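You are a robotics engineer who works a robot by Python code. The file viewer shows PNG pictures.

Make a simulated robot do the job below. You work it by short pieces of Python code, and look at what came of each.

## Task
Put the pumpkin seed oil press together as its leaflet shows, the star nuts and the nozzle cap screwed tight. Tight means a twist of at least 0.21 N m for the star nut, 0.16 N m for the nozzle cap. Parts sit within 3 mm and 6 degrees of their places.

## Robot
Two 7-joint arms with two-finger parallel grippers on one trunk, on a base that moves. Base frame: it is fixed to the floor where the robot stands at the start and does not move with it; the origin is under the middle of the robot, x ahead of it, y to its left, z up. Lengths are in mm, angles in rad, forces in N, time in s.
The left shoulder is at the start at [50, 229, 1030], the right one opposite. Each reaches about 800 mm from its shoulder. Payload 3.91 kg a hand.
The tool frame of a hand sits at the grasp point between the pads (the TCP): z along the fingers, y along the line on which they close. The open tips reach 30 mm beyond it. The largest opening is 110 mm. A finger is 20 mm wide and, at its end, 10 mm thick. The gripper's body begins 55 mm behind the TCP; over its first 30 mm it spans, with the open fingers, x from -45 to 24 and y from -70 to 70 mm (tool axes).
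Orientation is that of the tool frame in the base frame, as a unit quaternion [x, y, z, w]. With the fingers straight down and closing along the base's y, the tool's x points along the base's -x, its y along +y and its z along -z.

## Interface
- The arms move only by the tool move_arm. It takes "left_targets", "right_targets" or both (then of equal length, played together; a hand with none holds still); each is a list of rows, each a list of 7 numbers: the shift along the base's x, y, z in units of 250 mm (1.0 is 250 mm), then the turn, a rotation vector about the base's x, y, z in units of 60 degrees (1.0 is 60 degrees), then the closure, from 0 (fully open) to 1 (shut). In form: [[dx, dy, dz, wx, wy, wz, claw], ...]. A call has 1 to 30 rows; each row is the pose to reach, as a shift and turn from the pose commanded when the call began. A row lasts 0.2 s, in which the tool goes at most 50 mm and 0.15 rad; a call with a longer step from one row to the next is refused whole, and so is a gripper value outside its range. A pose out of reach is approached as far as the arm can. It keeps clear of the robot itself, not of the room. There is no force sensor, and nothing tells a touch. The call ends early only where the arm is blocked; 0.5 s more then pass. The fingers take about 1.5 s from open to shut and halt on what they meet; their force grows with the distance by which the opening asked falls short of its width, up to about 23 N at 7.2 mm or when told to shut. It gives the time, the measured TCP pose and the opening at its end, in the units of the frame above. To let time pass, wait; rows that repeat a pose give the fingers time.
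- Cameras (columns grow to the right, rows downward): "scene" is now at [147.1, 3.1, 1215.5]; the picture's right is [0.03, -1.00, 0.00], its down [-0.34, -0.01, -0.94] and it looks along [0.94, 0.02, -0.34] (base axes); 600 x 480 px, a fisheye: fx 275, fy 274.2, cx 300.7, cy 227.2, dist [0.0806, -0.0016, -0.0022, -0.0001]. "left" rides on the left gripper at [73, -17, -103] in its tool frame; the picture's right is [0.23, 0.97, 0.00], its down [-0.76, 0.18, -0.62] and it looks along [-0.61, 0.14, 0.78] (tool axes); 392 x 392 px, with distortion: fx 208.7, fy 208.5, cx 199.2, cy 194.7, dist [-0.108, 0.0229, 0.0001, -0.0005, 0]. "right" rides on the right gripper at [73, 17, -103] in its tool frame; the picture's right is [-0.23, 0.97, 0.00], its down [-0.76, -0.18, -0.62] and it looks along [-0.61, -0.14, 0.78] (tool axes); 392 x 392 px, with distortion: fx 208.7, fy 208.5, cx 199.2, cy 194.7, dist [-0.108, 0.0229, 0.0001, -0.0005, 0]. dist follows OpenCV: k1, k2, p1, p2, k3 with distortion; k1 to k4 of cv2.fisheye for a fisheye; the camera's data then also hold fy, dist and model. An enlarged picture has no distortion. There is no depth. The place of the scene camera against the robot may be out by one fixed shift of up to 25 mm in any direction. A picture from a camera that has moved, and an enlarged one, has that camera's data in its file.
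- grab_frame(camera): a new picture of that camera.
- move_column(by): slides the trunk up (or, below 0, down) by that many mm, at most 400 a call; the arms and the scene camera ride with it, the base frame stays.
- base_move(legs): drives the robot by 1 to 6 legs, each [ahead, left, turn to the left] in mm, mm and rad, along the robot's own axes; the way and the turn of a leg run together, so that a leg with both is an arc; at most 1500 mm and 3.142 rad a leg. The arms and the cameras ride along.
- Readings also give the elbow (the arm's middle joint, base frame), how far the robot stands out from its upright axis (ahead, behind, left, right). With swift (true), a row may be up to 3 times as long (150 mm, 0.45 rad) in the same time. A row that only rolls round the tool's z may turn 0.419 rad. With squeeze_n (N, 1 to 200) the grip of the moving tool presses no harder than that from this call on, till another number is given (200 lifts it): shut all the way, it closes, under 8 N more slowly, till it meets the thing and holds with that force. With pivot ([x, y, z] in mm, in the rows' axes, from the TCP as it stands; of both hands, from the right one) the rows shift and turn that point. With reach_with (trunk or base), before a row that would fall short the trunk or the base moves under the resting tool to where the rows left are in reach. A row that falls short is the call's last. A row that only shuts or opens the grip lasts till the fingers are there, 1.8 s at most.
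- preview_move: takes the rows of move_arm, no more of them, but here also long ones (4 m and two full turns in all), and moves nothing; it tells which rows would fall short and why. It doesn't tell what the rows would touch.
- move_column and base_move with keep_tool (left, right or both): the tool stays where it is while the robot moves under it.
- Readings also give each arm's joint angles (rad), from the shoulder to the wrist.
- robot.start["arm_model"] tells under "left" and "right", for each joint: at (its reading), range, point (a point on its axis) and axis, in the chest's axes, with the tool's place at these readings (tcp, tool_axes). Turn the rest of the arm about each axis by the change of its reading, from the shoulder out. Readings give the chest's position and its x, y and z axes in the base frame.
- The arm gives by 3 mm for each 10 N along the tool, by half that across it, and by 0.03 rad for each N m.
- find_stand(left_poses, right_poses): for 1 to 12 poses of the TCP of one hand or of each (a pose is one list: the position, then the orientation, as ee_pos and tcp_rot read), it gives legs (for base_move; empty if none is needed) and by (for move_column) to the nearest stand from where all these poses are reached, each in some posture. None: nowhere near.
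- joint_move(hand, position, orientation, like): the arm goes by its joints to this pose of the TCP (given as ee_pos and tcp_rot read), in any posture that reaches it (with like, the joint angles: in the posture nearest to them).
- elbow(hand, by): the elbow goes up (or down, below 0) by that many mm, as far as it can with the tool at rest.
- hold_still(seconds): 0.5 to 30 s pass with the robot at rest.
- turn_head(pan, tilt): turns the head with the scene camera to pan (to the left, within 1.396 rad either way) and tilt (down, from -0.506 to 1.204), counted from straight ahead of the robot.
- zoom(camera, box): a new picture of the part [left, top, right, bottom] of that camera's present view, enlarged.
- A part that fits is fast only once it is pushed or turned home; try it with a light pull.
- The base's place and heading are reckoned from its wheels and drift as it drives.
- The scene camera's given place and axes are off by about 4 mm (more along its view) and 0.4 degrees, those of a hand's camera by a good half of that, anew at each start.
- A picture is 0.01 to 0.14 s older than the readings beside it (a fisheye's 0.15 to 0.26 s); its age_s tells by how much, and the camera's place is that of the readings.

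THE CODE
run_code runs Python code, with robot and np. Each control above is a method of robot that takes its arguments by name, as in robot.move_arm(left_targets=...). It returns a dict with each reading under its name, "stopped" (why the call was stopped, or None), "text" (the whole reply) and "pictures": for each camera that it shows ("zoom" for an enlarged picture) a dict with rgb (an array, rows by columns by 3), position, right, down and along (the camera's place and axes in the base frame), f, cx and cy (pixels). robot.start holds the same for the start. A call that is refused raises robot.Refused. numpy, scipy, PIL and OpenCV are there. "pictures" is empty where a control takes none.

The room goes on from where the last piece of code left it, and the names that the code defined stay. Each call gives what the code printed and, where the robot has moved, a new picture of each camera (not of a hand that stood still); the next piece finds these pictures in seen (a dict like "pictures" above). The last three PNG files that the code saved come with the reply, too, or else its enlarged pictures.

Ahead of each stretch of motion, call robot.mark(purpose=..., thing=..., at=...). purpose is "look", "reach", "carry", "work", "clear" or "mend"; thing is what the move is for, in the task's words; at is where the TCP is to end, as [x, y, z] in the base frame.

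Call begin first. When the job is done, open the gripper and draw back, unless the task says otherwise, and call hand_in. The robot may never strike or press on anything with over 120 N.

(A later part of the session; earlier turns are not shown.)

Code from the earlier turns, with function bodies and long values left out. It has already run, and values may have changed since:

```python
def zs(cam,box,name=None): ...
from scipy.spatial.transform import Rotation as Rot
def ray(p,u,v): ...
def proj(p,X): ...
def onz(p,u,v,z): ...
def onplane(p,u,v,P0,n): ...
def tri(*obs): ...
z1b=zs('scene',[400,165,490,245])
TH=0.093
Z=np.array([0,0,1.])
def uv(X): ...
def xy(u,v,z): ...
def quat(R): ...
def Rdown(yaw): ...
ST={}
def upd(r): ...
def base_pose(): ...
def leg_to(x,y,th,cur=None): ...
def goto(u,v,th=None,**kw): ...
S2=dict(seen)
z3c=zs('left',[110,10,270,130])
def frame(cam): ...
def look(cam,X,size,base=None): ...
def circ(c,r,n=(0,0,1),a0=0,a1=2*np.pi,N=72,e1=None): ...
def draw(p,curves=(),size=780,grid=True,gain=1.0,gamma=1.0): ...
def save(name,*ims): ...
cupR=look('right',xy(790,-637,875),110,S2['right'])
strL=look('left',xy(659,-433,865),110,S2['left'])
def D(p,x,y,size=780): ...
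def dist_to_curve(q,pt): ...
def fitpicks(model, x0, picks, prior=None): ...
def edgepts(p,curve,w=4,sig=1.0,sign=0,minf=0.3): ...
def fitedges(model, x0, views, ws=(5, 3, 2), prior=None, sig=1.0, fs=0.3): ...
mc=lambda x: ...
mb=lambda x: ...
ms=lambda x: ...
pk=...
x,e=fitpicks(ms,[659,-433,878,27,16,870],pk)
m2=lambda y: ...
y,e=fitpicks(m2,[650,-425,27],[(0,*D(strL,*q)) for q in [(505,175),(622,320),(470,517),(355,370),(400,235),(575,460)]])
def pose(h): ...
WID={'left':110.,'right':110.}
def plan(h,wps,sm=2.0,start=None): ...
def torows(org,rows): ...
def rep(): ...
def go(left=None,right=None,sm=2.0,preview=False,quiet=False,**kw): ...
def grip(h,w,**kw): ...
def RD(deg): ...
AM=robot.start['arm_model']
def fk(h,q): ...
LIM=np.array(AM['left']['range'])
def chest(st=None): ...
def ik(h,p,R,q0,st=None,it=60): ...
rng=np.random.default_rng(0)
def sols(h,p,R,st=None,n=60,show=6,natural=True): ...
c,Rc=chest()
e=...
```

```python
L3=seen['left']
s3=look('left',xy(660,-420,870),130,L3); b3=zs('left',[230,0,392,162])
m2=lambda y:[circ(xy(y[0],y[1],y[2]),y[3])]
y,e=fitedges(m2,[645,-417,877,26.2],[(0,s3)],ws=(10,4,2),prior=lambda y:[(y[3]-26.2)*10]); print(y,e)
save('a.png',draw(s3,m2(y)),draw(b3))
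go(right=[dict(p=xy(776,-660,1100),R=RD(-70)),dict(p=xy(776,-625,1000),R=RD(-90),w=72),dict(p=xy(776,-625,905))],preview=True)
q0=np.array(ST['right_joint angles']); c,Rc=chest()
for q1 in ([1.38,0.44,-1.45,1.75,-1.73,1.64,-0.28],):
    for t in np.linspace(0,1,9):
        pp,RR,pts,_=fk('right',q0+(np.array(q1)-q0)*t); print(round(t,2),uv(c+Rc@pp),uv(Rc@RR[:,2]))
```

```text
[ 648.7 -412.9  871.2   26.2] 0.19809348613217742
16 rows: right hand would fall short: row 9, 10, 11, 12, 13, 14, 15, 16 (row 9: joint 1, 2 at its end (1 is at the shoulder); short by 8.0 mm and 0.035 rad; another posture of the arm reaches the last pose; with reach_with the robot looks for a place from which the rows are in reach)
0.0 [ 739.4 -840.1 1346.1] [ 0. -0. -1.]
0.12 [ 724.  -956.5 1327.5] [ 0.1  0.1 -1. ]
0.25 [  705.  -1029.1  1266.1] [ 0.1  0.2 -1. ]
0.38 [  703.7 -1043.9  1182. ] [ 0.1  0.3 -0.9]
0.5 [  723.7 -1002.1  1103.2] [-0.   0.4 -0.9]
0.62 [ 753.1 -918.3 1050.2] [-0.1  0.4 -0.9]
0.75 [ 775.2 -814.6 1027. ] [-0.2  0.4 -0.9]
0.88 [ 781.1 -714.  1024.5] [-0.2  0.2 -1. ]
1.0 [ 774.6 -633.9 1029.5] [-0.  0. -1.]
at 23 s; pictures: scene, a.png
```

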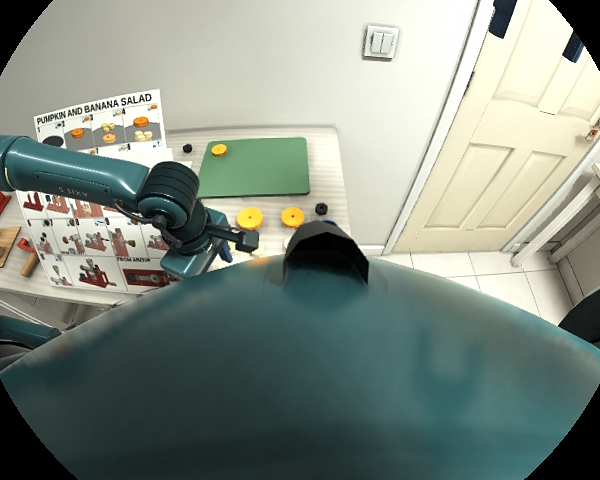

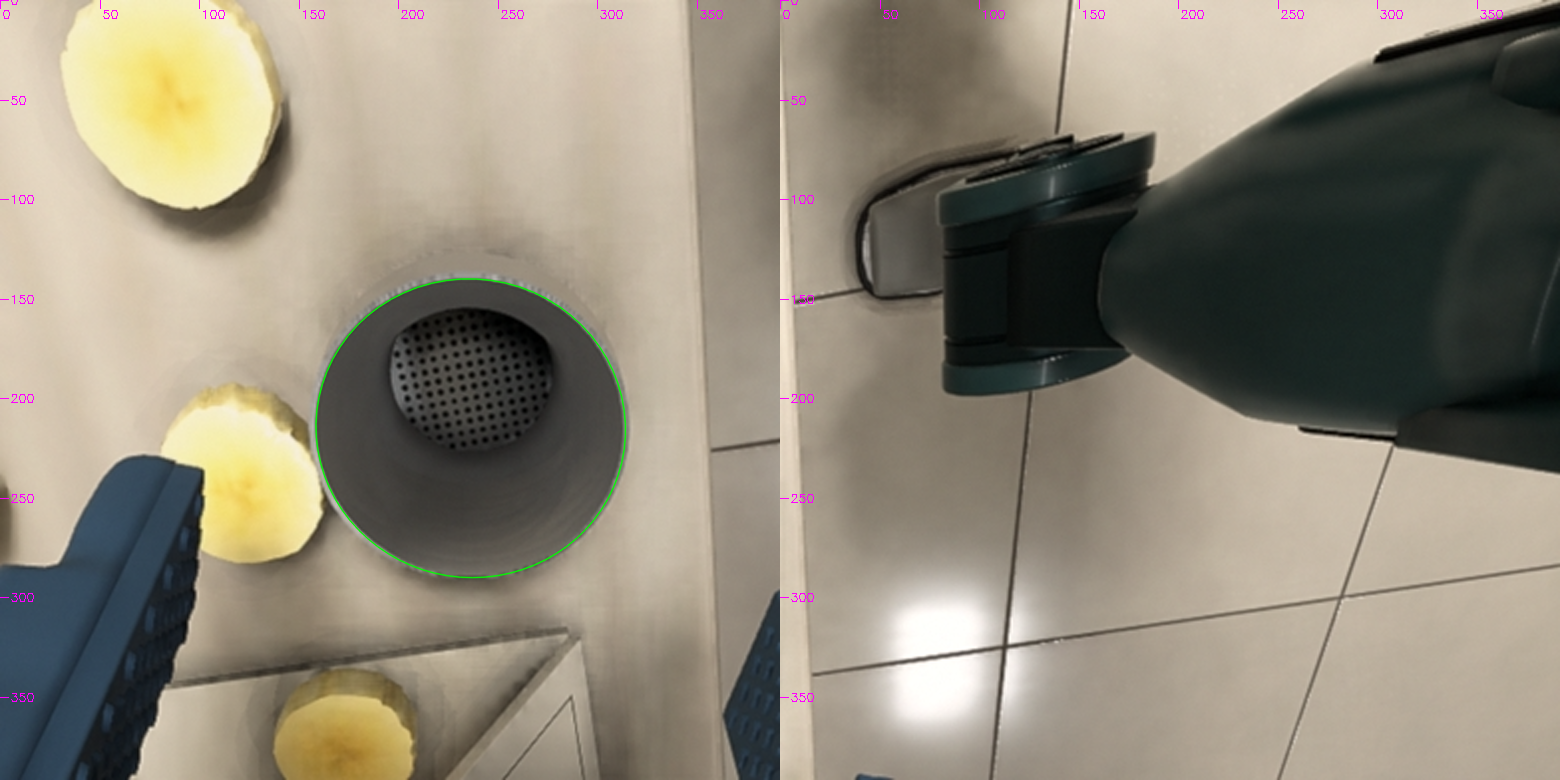

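```python
y,e=fitedges(m2,[645,-417,877,25.2],[(0,s3),(0,strL)],ws=(4,2,1.5),sig=0.7); print('strainer',y,e)
print('slice1',uv(tri(D(s3,243,485),D(strL,440,610))[0]),'slice2',uv(tri(D(s3,168,92),D(strL,180,490))[0]),'mesh',uv(tri(D(s3,471,378),D(strL,467,352))[0]))
print('leaflet corner',uv(tri(D(s3,570,630),D(strL,741,366))[0]))
k=sols('right',xy(740,-900,1110),RD(-70),show=3)
robot.mark(purpose='reach',thing='blue cup',at=list(xy(776,-625,905)))
try:
    r=upd(robot.joint_move(hand='right',position=list(xy(740,-900,1110)),orientation=list(quat(RD(-70))),like=[1.4,1.0,-1.4,1.9,-1.6,1.7,-0.4]))
    go(right=[dict(p=xy(776,-680,1050),R=RD(-85),w=90),dict(p=xy(776,-625,975),R=RD(-90),w=72)])
except robot.Refused as e: print('refused',e)
```

```text
strainer [ 645.2 -416.9  878.5   25. ] 0.051750645401393576
slice1 [ 687.9 -411.7  873.9] slice2 [ 680.4 -471.2  879.8] mesh [ 646.4 -419.2  861.4]
leaflet corner [ 635.3 -361.1  852.1]
 margin 0.44 [1.99, 1.23, -1.91, 1.99, -1.42, 1.57, -1.18] elbow [  505.  -1087.6  1298.2]
 margin 0.44 [1.98, 1.23, -1.9, 1.99, 1.72, -1.57, 1.96] elbow [  505.1 -1087.7  1297.3]
 margin 0.36 [2.23, 1.18, -2.21, 1.99, -1.36, 1.46, -1.2] elbow [  502.6 -1082.5  1327.5]
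left uvz [ 643.7 -417.   967. ] w 69.0 zdir [0.004, 0.0, -1.0] xdir [-0.38, -0.925, -0.002] j [1.548, 0.78, -2.04, 2.281, -1.92, 1.222, -0.391] elb [ 622.6 -137.4 1262.3]
right uvz [ 776.7 -626.5  975.8] w 71.6 zdir [0.003, 0.006, -1.0] xdir [-0.007, 1.0, 0.006] j [1.244, 0.407, -1.524, 1.672, -1.878, 1.513, -0.312] elb [ 668.  -905.4 1188.1]
t 30.8 chest [ 339.7 -572.3 1280. ]
at 31 s; pictures: scene, right
```

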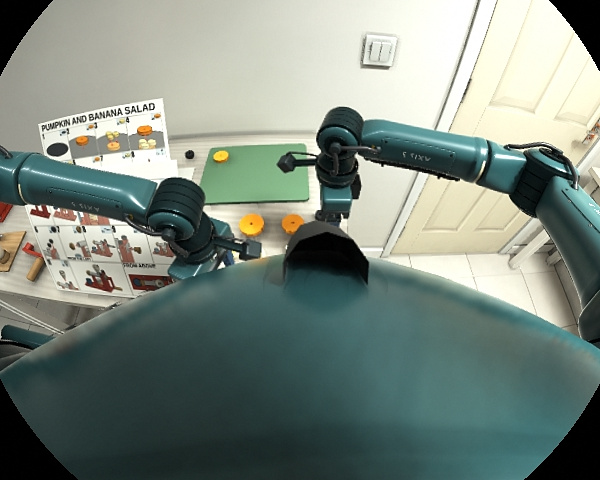

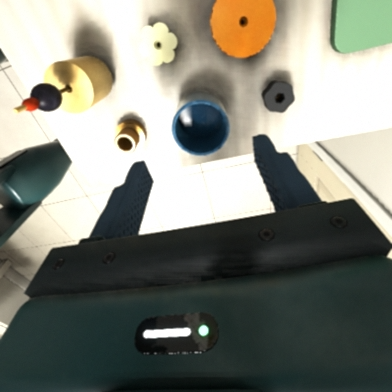

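```python
R4=seen['right']
c4=look('right',xy(776,-625,880),80,R4); n4=look('right',xy(857,-619,862),60,R4); b4=look('right',xy(695,-622,862),60,R4)
x,e=fitedges(mc,[776,-625.3,891,26.6],[(0,c4),(0,cupR)],ws=(8,3,1.5),sig=0.8); print(x,e)
save('a.png',draw(c4,mc(x)),draw(n4)); save('b.png',draw(b4))
```

```text
[ 777.2 -624.4  891.8   25.6] 0.264329714562176
at 31 s; pictures: a.png, b.png
```

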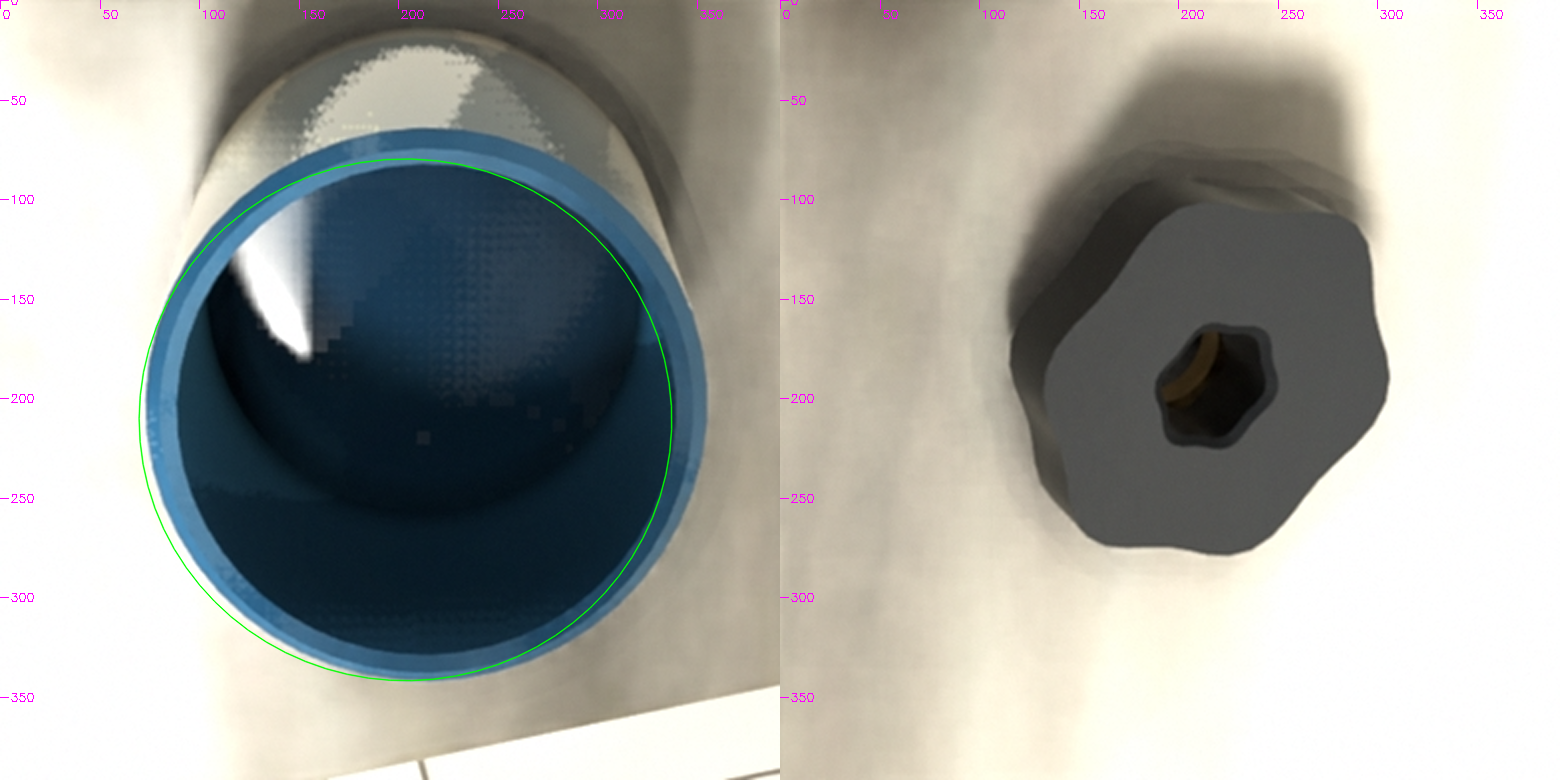

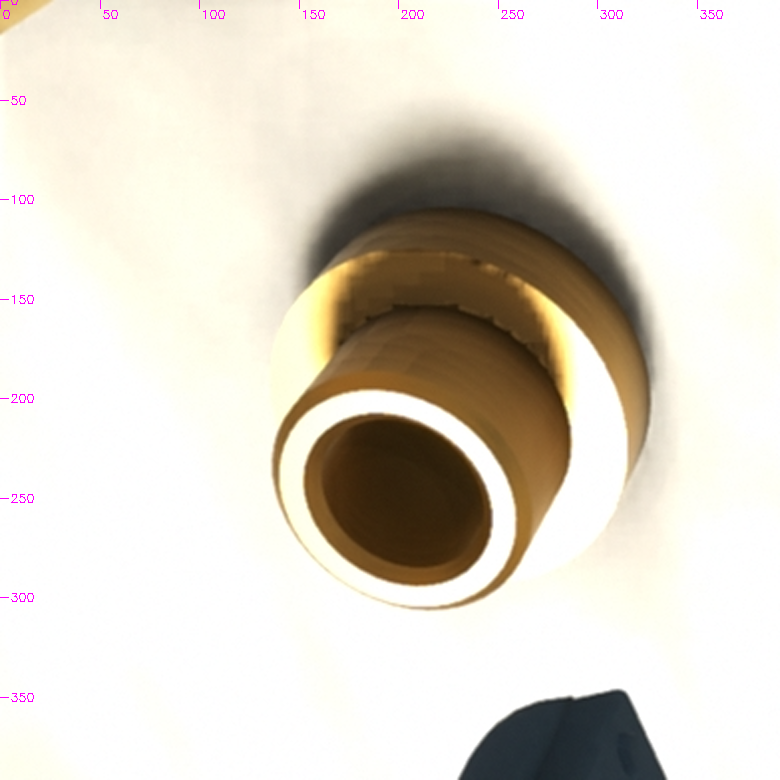

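```python
x,e=fitpicks(mc,[778,-623,891,26.6],[(0,*D(c4,*q)) for q in [(146,400),(425,127),(708,400),(425,682)]],prior=lambda x:[(x[3]-26.6)*5]); print(x,e)
cx=xy(x[0],x[1],0)
robot.mark(purpose='reach',thing='strainer and blue cup',at=list(xy(645.2,-417,894)))
go(left=[dict(p=xy(645.2,-417,935),R=RD(50),w=66,v=25),dict(p=xy(645.2,-417,895),v=18)],right=[dict(p=cx+Z*945,R=RD(-90),v=25),dict(p=cx+Z*904,v=18)])
```

```text
[ 779.7 -622.8  894.3   26.6] 0.0482369830444385
left uvz [ 646.6 -417.8  894.4] w 66.6 zdir [-0.004, 0.005, -1.0] xdir [-0.641, -0.767, -0.001] j [1.412, 0.696, -2.143, 2.112, -2.066, 1.087, -0.688] elb [ 634.4 -159.  1232.2]
right uvz [ 779.4 -620.9  919.4] w 72.8 zdir [-0.033, -0.006, -0.999] xdir [-0.005, 1.0, -0.005] j [1.161, 0.346, -1.574, 1.517, -1.92, 1.429, -0.379] elb [ 663.7 -889.4 1160.1]
t 33.0 chest [ 337.8 -573.2 1282.5]
at 33 s; pictures: scene, right, left
```

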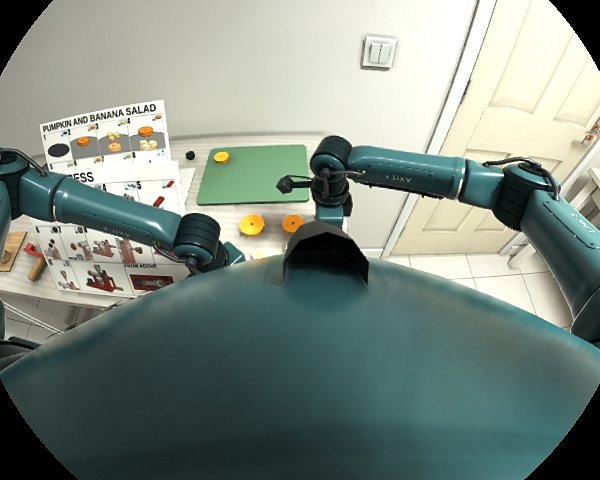

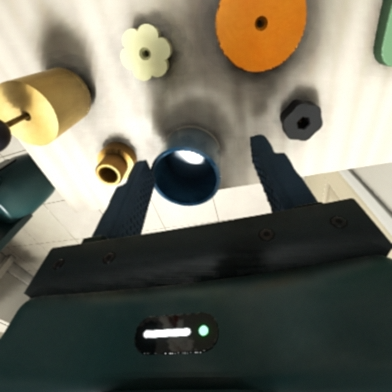

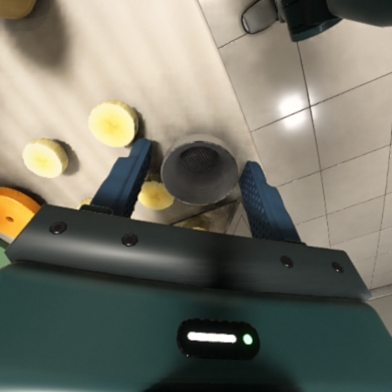

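```python
R5=seen['right']
c5=look('right',xy(776,-630,885),110,R5); f5=zs('right',[90,90,330,260])
p,R=pose('right')
tips=[p+R@np.array([0,s*36.4,30]) for s in(-1,1)]
print([uv(t) for t in tips])
print('nut',uv(onz(R5,303,122,870)),uv(onz(R4,280,97,870)),'bush',uv(onz(R5,107,175,878)),uv(onz(R4,125,144,878)),'flower',uv(onz(R5,145,55,870)),uv(onz(R4,158,44,870)))
save('a.png',draw(c5,[circ(xy(779.7,-622.8,894),26.6),circ(xy(779.7,-622.8,853),26.6)]+tips),draw(f5,tips))
print(r['text'])
```

```text
[array([ 742. , -621.2,  890.6]), array([ 814.8, -620.9,  888.2])]
nut [ 857.7 -615.2  870. ] [ 859.8 -615.3  870. ] bush [ 696.  -624.5  878. ] [ 698.  -625.4  878. ] flower [ 758.7 -549.7  870. ] [ 759.4 -548.7  870. ]
time_s: 28.1
left_ee_pos: [679.6, -355.5, 967.0]
left_tcp_rot: [-0.595, 0.804, -0.001, 0.002]
left_width: 69.0
left_joint angles: [1.543, 0.78, -2.044, 2.279, -1.925, 1.218, -0.391]
left_elbow: [633.8, -77.9, 1265.4]
right_ee_pos: [819.9, -826.8, 1109.7]
right_tcp_rot: [0.536, 0.844, -0.003, 0.0]
right_width: 110.1
right_joint angles: [1.422, 1.237, -1.335, 1.998, -1.578, 1.681, -1.166]
right_elbow: [608.2, -1034.8, 1267.1]
trunk travel left (down, up): [-475.0, 28.0]
robot x, y, heading: [391.0, -542.0, 0.093]
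stands out: [470.0, 295.0, 503.0, 581.0]
chest position: [392.9, -538.4, 1281.1]
chest axes: [[0.9958, 0.0919, -0.0001], [-0.0919, 0.9958, 0.0], [0.0001, 0.0, 1.0]]
head pan, tilt: [0.0, 0.951]
at 33 s; pictures: a.png
```

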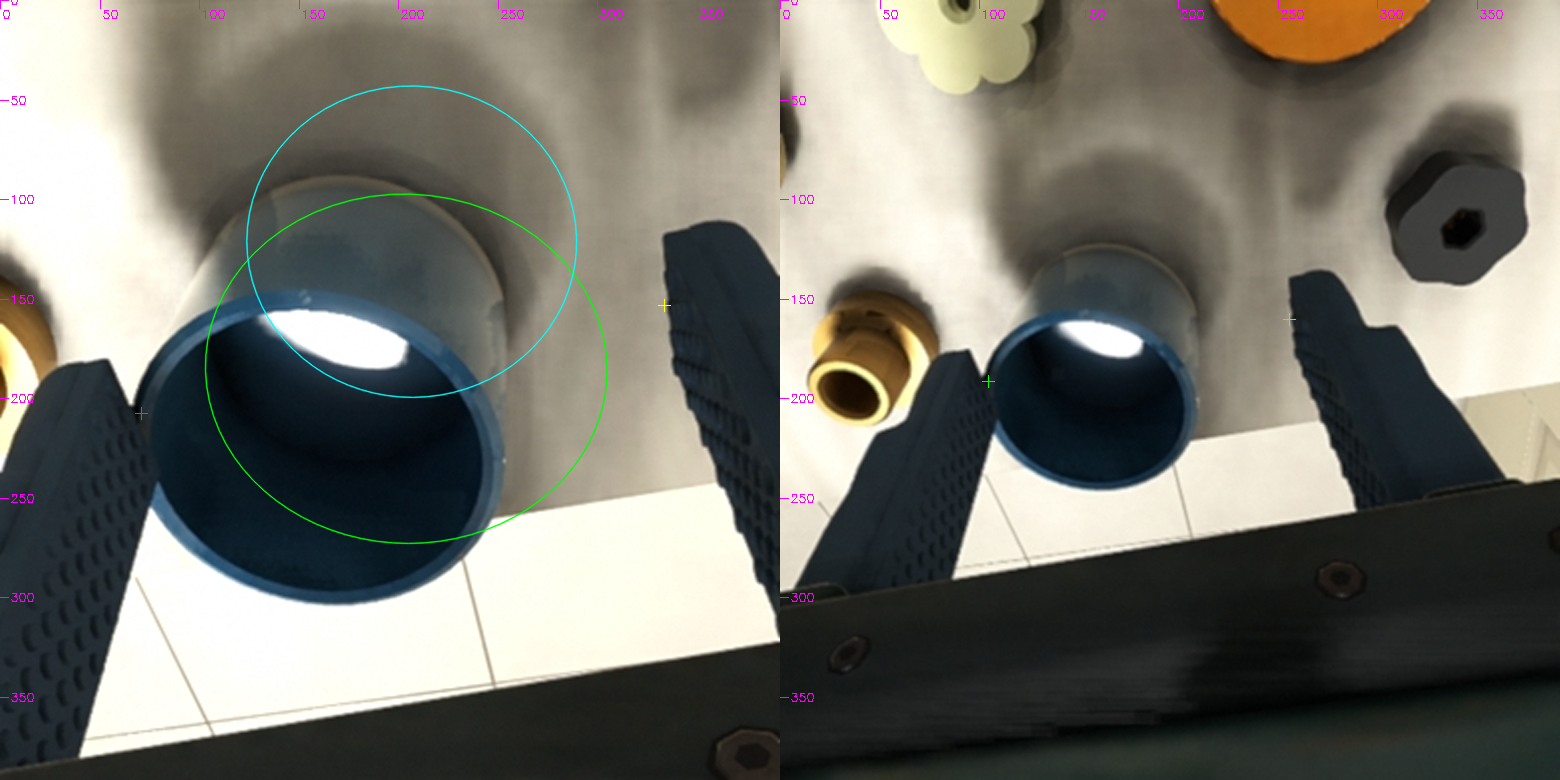

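```python
CMD={'left':(xy(645.2,-417,895),RD(50)),'right':(cx+Z*904,RD(-90))}
def cmd(h):
    if CMD.get(h) is None: CMD[h]=pose(h)
    return CMD[h]
def go(left=None,right=None,sm=2.0,preview=False,quiet=False,**kw):
    pl={h:plan(h,w,sm,start=cmd(h)) for h,w in(('left',left),('right',right)) if w}
    n=max(len(v[1]) for v in pl.values())
    for h in pl: pl[h][1].extend([pl[h][1][-1]]*(n-len(pl[h][1])))
    if preview:
        idx=sorted(set(np.linspace(0,n-1,min(n,30)).round().astype(int)))
        r=robot.preview_move(**{h+'_targets':torows(v[0],[v[1][i] for i in idx]) for h,v in pl.items()}); print(n,'rows:',r['text']); return r
    org={h:v[0] for h,v in pl.items()}
    for i in range(0,n,30):
        r=upd(robot.move_arm(**{h+'_targets':torows(org[h],v[1][i:i+30]) for h,v in pl.items()},**kw))
        for h,v in pl.items(): last=v[1][min(i+29,n-1)]; org[h]=(last[0],last[1]); WID[h]=last[2]; CMD[h]=(last[0],last[1].as_matrix())
        extra=[l for l in r['text'].split('\n') if not any(l.startswith(k) for k in ST) and not l.startswith('at ')]
        if extra: print('NOTE',extra)
        if r.get('stopped') or any('short' in l for l in extra):
            for h in pl: CMD[h]=None
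            break
    if not quiet: rep(list(pl))
    return r
def rep(hs=('left','right')):
    for h in hs:
        p,R=pose(h); c=cmd(h)
        print(h,'uvz',uv(p),'err',uv(p-c[0]),'roterr deg',np.degrees(uv(Rot.from_matrix(R@c[1].T).as_rotvec())),'w',ST[h+'_width'],'j',np.round(ST[h+'_joint angles'],2).tolist(),'elb',uv(ST[h+'_elbow']))
    print('t',ST['time_s'],'chest',uv(ST['chest position']))
def goto(u,v,th=None,**kw):
    P=xy(u,v,0); r=upd(robot.base_move(legs=[leg_to(P[0],P[1],TH if th is None else TH+np.radians(th))],**kw)); CMD['left']=CMD['right']=None
    b=base_pose(); print('base',uv([b[0],b[1],0])[:2],np.degrees(b[2]-TH)); return r
def column(by,**kw):
    r=upd(robot.move_column(by=by,**kw)); CMD['left']=CMD['right']=None; return r
robot.mark(purpose='mend',thing='blue cup',at=list(cx+Z*940))
go(right=[dict(d=(0,0,36),v=18)],left=[dict(w=40,t=3)])
R6=frame('right'); c6=look('right',xy(770,-636,885),90,R6)
save('a.png',draw(c6))
```

```text
left uvz [ 648.9 -418.9  894.5] err [ 3.7 -1.9 -0.5] roterr deg [ 0.3 -0.1  0.1] w 49.8 j [1.41, 0.7, -2.14, 2.12, -2.08, 1.09, -0.68] elb [ 633.3 -159.9 1230. ]
right uvz [ 780.3 -623.3  939.5] err [ 0.6 -0.4 -0.5] roterr deg [-0.1 -0.2 -0.1] w 71.9 j [1.19, 0.37, -1.56, 1.59, -1.93, 1.45, -0.33] elb [ 666.3 -898.3 1173.8]
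t 35.3 chest [ 341.  -573.1 1282. ]
at 35 s; pictures: scene, right, left, a.png
```

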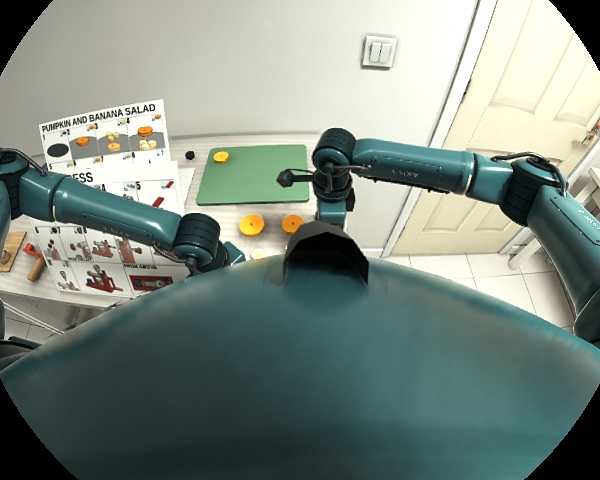

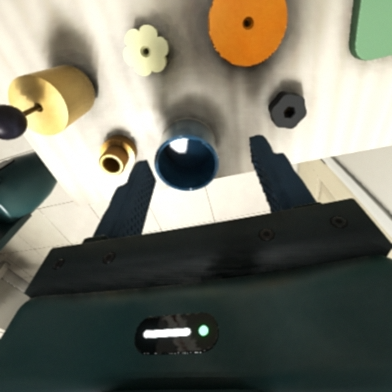

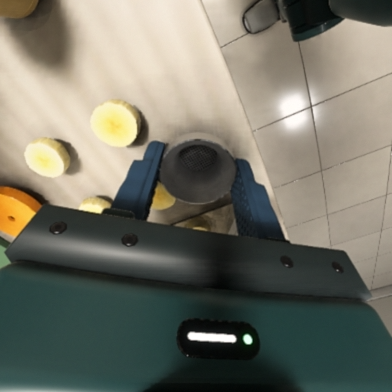

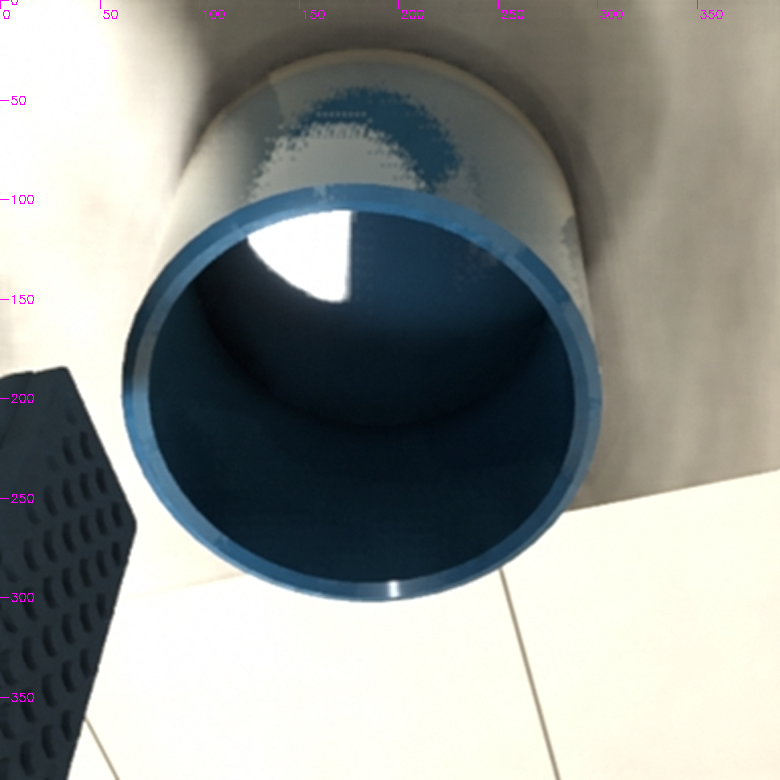

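```python
x,e=fitpicks(mc,[770,-636,891,26.6],[(0,*D(c6,*q)) for q in [(122,385),(360,184),(603,400),(365,602)]],prior=lambda x:[(x[3]-26.6)*5]); print(x,e)
cx=xy(x[0],x[1],0)
robot.mark(purpose='reach',thing='blue cup',at=list(cx+Z*905))
go(right=[dict(p=cx+Z*935,v=18),dict(p=cx+Z*905,v=15)],sm=1.0)
```

```text
[ 767.7 -632.4  893.4   26.6] 0.03188170441220512
right uvz [ 767.7 -630.   904.3] err [ 0.   2.4 -0.7] roterr deg [-0.1 -0.2 -0.1] w 71.9 j [1.13, 0.4, -1.6, 1.6, -1.99, 1.39, -0.32] elb [ 658.2 -904.7 1156.2]
t 36.5 chest [ 341.  -573.1 1282. ]
at 37 s; pictures: scene, right
```

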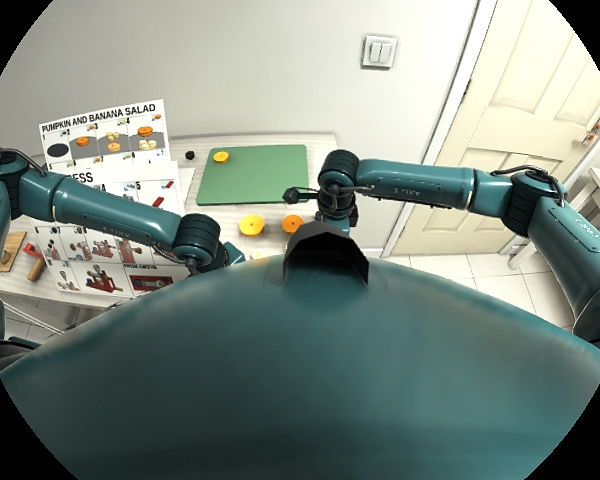

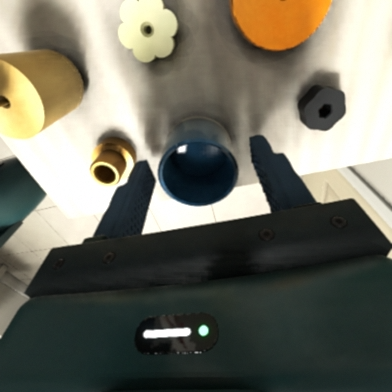

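```python
grip('right',42)
robot.mark(purpose='carry',thing='blue cup and strainer',at=list(xy(740,-760,1190)))
go(left=[dict(d=(0,0,70),v=25),dict(p=xy(650,-420,1100),R=RD(70)),dict(p=xy(690,-330,1210),R=RD(90))],
   right=[dict(d=(0,0,80),v=25),dict(p=xy(740,-740,1200))])
```

```text
right width 53.0
left uvz [ 692.3 -328.9 1208.9] err [ 2.3  1.1 -1.1] roterr deg [-0.2  0.2  0.3] w 49.8 j [2.08, 1.09, -1.74, 2.16, -1.22, 1.68, -0.5] elb [ 531.2  -78.3 1358.8]
right uvz [ 739.8 -739.5 1200.3] err [-0.2  0.5  0.3] roterr deg [-0.1 -0.2 -0.1] w 53.0 j [1.68, 0.78, -1.35, 1.98, -1.38, 1.81, -0.34] elb [  623.5 -1008.9  1316.7]
t 40.2 chest [ 340.1 -572.9 1285.4]
at 40 s; pictures: scene, right, left
```

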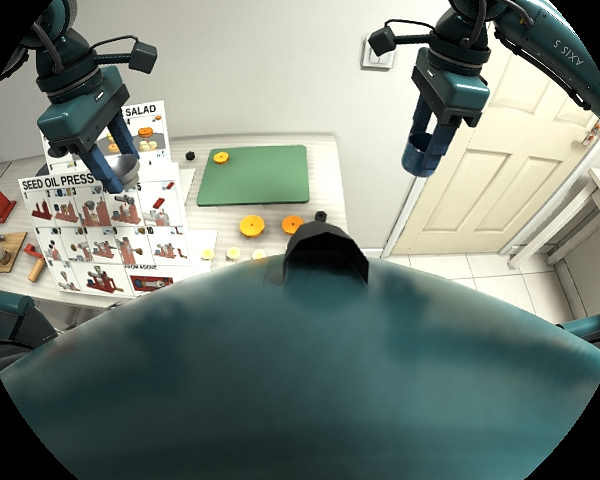

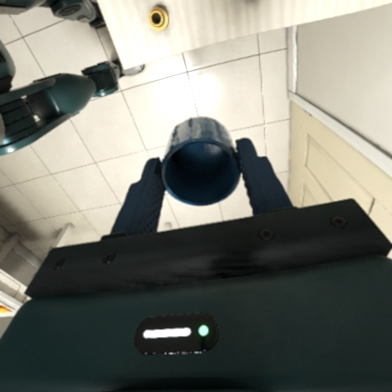

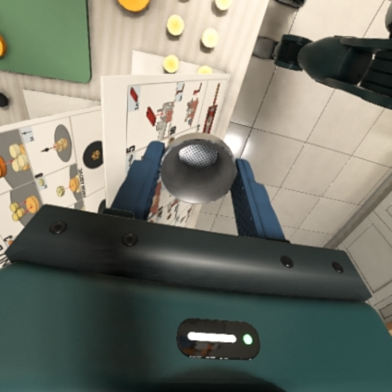

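```python
S7=dict(seen); P7={h:pose(h) for h in('left','right')}
def box(c,R,lo,hi):
    v=np.array([[x,y,z] for x in(lo[0],hi[0]) for y in(lo[1],hi[1]) for z in(lo[2],hi[2])],float)
    order=[0,1,3,2,0,4,5,1,5,7,3,7,6,2,6,4]
    pts=np.vstack([np.linspace(v[a],v[b],6) for a,b in zip(order[:-1],order[1:])]); return c+pts@R.T
def handmodel(h,p=None,R=None,w=None):
    if p is None: p,R=pose(h)
    w=ST[h+'_width'] if w is None else w
    return [box(p,R,(-10,w/2,0),(10,w/2+10,30)),box(p,R,(-10,-w/2-10,0),(10,-w/2,30)),box(p,R,(-45,-70,-85),(24,70,-55)),np.array([p+R@np.array([73,17 if h=='right' else -17,-103])])]
hL=zs('scene',[20,20,200,200]); hR=zs('scene',[350,5,530,185])
save('a.png',draw(hL,handmodel('left')),draw(hR,handmodel('right')))
cupH=look('right',pose('right')[0]-Z*25,80); strH=look('left',pose('left')[0]-Z*20,80)
p,R=pose('right'); pl_,Rl=pose('left')
save('b.png',draw(cupH,handmodel('right')[:2]),draw(strH,handmodel('left')[:2]))
```

```text
at 40 s; pictures: a.png, b.png
```

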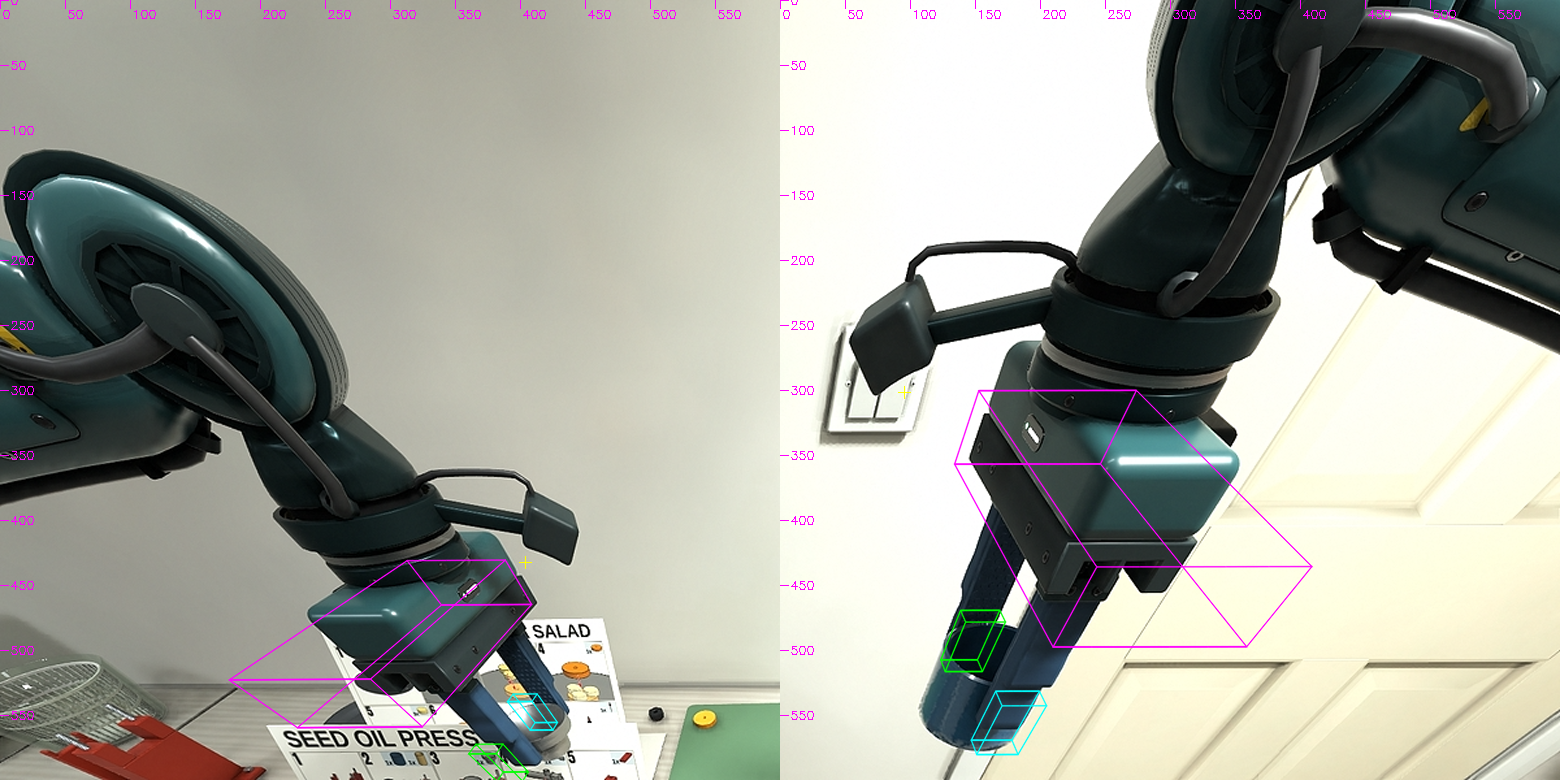

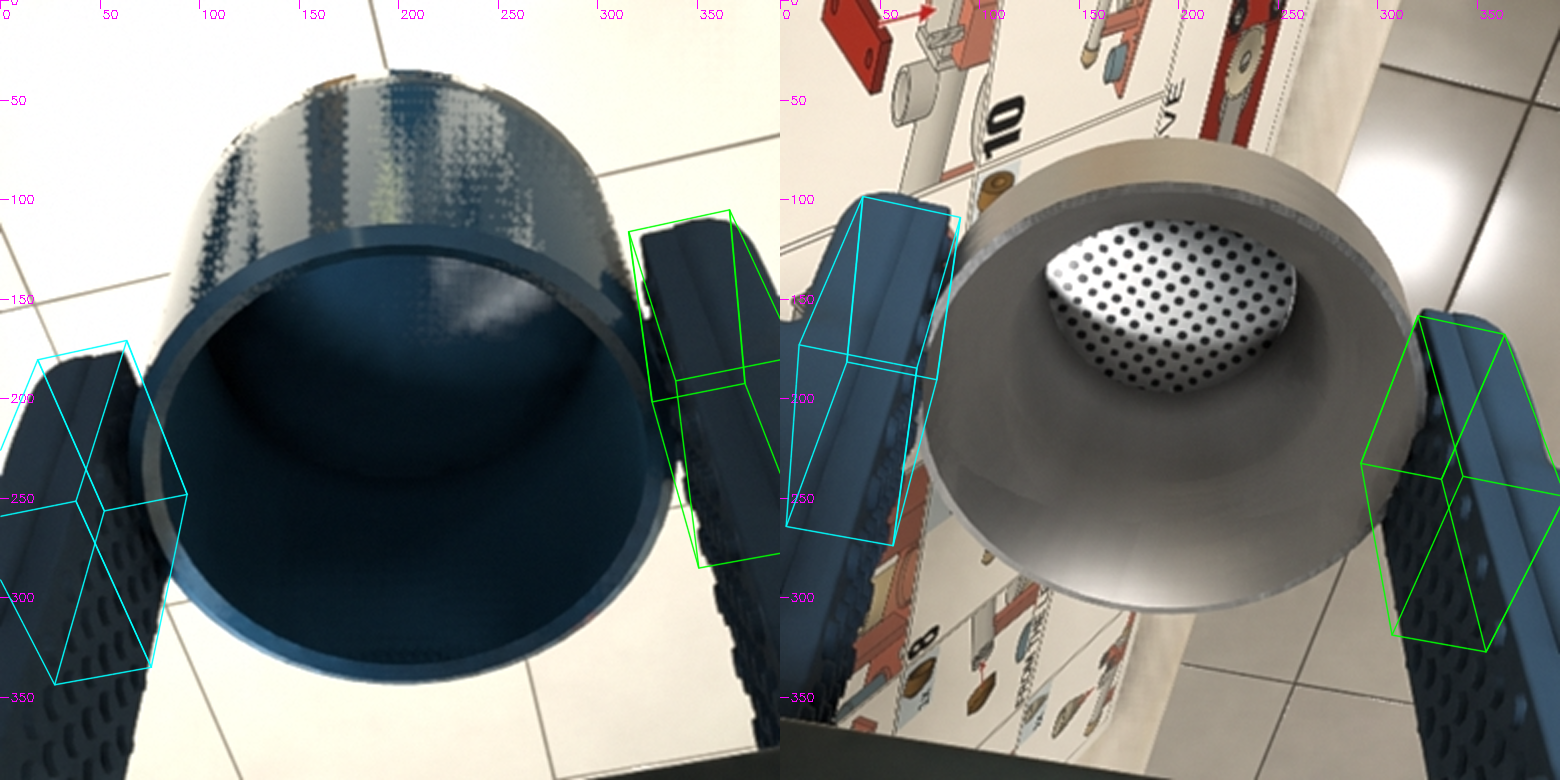

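```python
robot.mark(purpose='carry',thing='blue cup and strainer',at=list(xy(769,585,1200)))
upd(robot.turn_head(pan=0.0,tilt=0.58))
A=xy(315,300,0); B=xy(338,640,0)
l1=leg_to(A[0],A[1],TH); l2=leg_to(B[0],B[1],TH+np.radians(15),cur=np.array([A[0],A[1],TH]))
r=upd(robot.base_move(legs=[l1,l2])); CMD['left']=CMD['right']=None
b=base_pose(); print(uv([b[0],b[1],0]),np.degrees(b[2]-TH)); rep()
```

```text
[348.9 651.1   0. ] 14.896902673401405
left uvz [ 623.8  972.1 1208.6] err [0. 0. 0.] roterr deg [0. 0. 0.] w 49.8 j [2.08, 1.09, -1.74, 2.16, -1.22, 1.68, -0.5] elb [ 403.3 1175.3 1360.2]
right uvz [ 776.5  590.1 1199.7] err [0. 0. 0.] roterr deg [0. 0. 0.] w 53.0 j [1.68, 0.78, -1.35, 1.98, -1.38, 1.81, -0.34] elb [ 733.1  301.3 1315.2]
t 53.0 chest [ 346.6  647.5 1285.7]
at 53 s; pictures: scene, right, left
```

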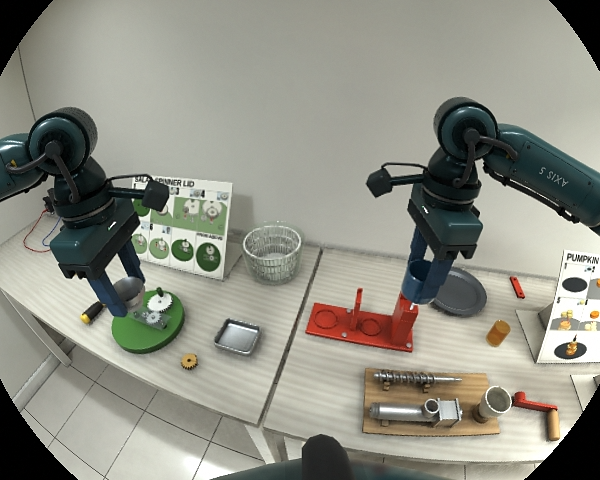

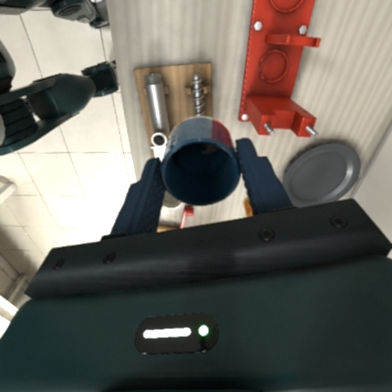

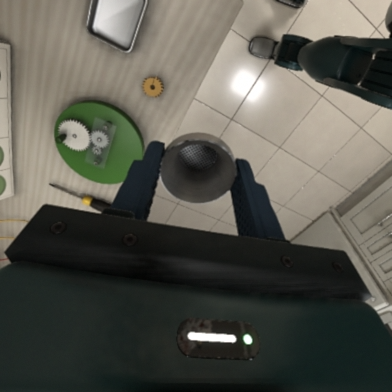

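```python
S8=dict(seen); P8={h:pose(h) for h in('left','right')}
st8=zs('scene',[300,255,425,380]); tr8=zs('scene',[355,335,520,480]); bk8=zs('scene',[470,250,570,350]); cr8=zs('scene',[490,365,580,455])
rs8=zs('right',[215,0,365,150]); rt8=zs('right',[120,40,240,160]); hR8=zs('scene',[370,190,490,310]); hL8=zs('scene',[40,200,160,320])
save('a.png',draw(st8),draw(rs8)); save('b.png',draw(tr8),draw(rt8)); save('c.png',draw(bk8),draw(cr8))
```

```text
at 53 s; pictures: a.png, b.png, c.png
```

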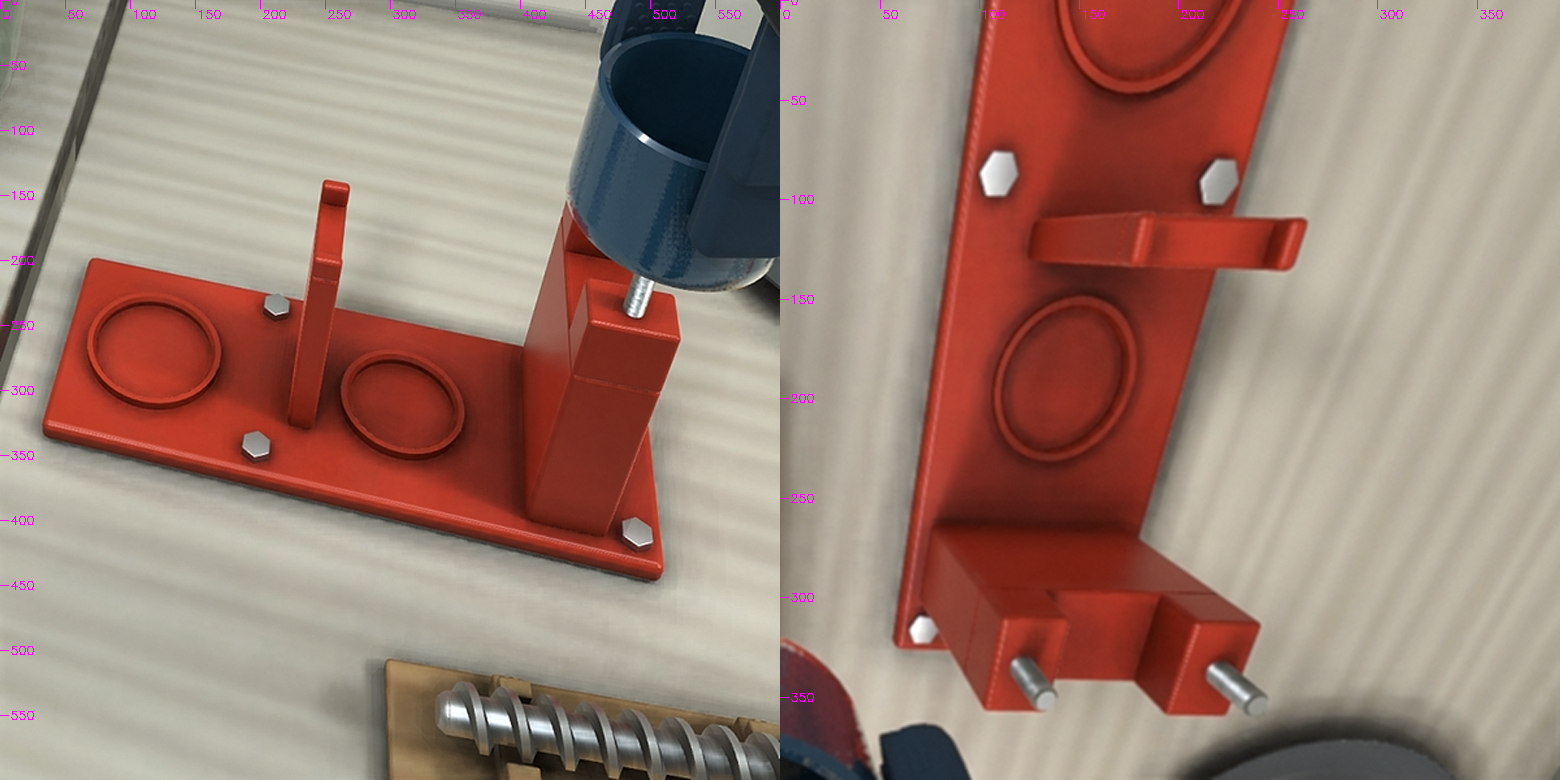

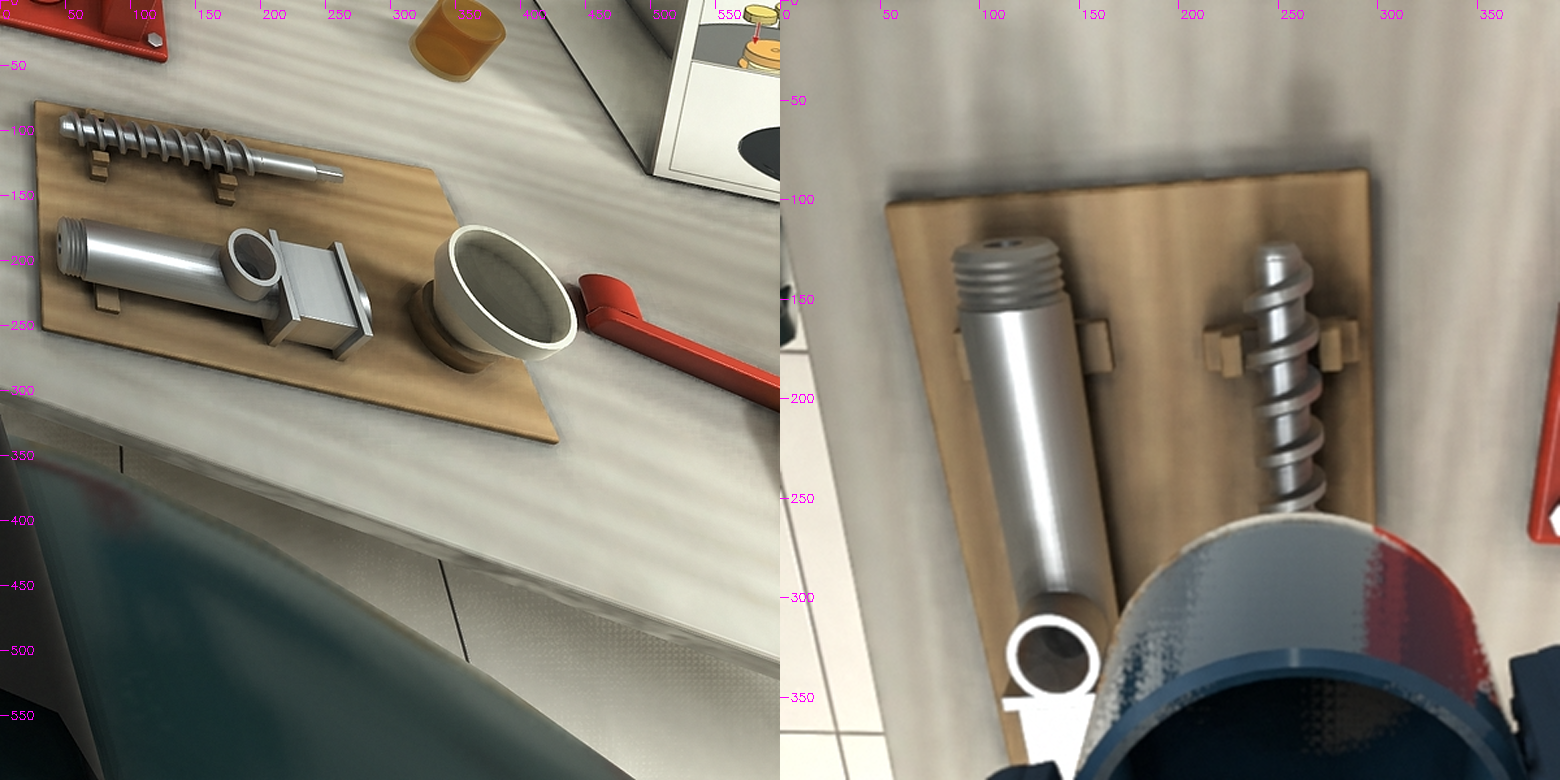

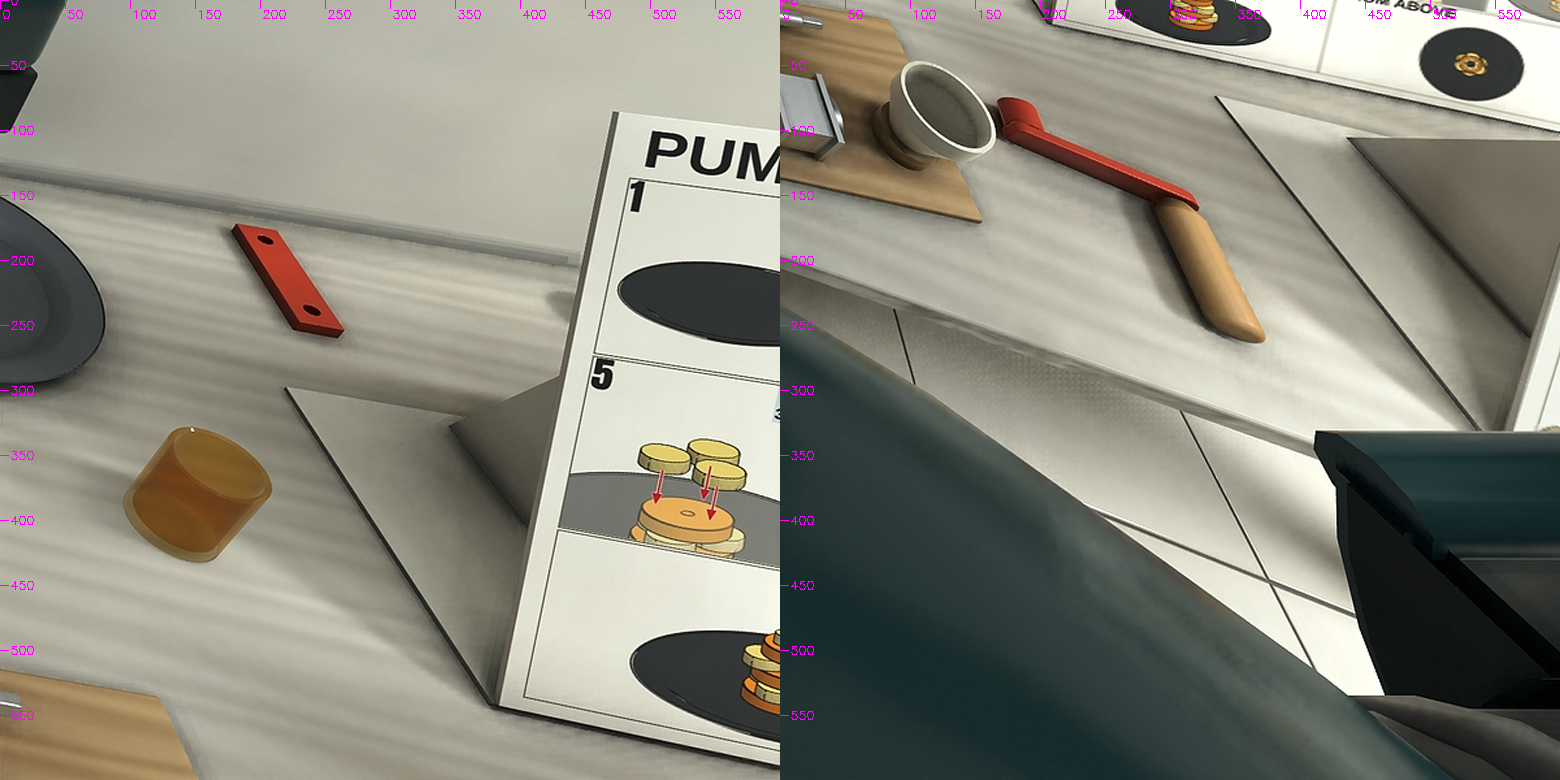

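```python
common={'bFL':((256,445),(998,173)),'bBL':((276,304),(1219,181)),'bFR':((637,531),(922,629)),'stud1base':((634,311),(1021,668)),'ear2':((336,186),(1295,245)),'ring2':((402,404),(1066,379))}
for k,(ps,pr_) in common.items():
    X,e=tri(D(st8,*ps),D(rs8,*pr_)); print(k,uv(X),e,'| z863 scene',uv(onz(*D(st8,*ps),863)),'hand',uv(onz(*D(rs8,*pr_),863)))
print('ring1 scene',uv(onz(*D(st8,154,351),863)))
x,e=fitpicks(lambda x:[circ(xy(x[0],x[1],863),x[2])],[900,750,30],[(0,*D(rs8,*q)) for q in[(1058,5),(1078,63),(1135,94),(1200,55),(1232,3)]]); print('ring1 hand',x,e)
x,e=fitpicks(lambda x:[circ(xy(x[0],x[1],863),x[2])],[900,630,25],[(0,*D(rs8,*q)) for q in[(994,400),(1082,295),(1137,360),(1047,462)]]); print('ring2 hand',x,e)
save('a.png',draw(hL8,handmodel('left')[:2]),draw(hR8,handmodel('right')[:2]))
```

```text
bFL [863.1 682.9 911.2] [2.0, 2.0] | z863 scene [897.1 680.8 863. ] hand [874.5 687.6 863. ]
bBL [932.1 683.  918.2] [1.9, 1.9] | z863 scene [978.8 680.9 863. ] hand [955.3 688.  863. ]
bFR [864.8 535.1 907.5] [4.4, 4.4] | z863 scene [897.8 517.9 863. ] hand [874.6 525.8 863. ]
stud1base [ 871.   560.8 1022.8] [3.9, 3.9] | z863 scene [1020.3  508.9  863. ] hand [925.7 508.8 863. ]
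ear2 [ 915.6  666.5 1014.1] [1.9, 1.9] | z863 scene [1067.1  658.3  863. ] hand [990.7 670.9 863. ]
ring2 [901.2 626.4 907.8] [3.6, 3.6] | z863 scene [936.1 617.8 863. ] hand [915.9 626.2 863. ]
ring1 scene [935.4 734.6 863. ]
ring1 hand [914.  739.7  30.1] 0.5859151861562124
ring2 hand [915.7 625.   28.4] 0.1602591354389151
at 53 s; pictures: a.png
```

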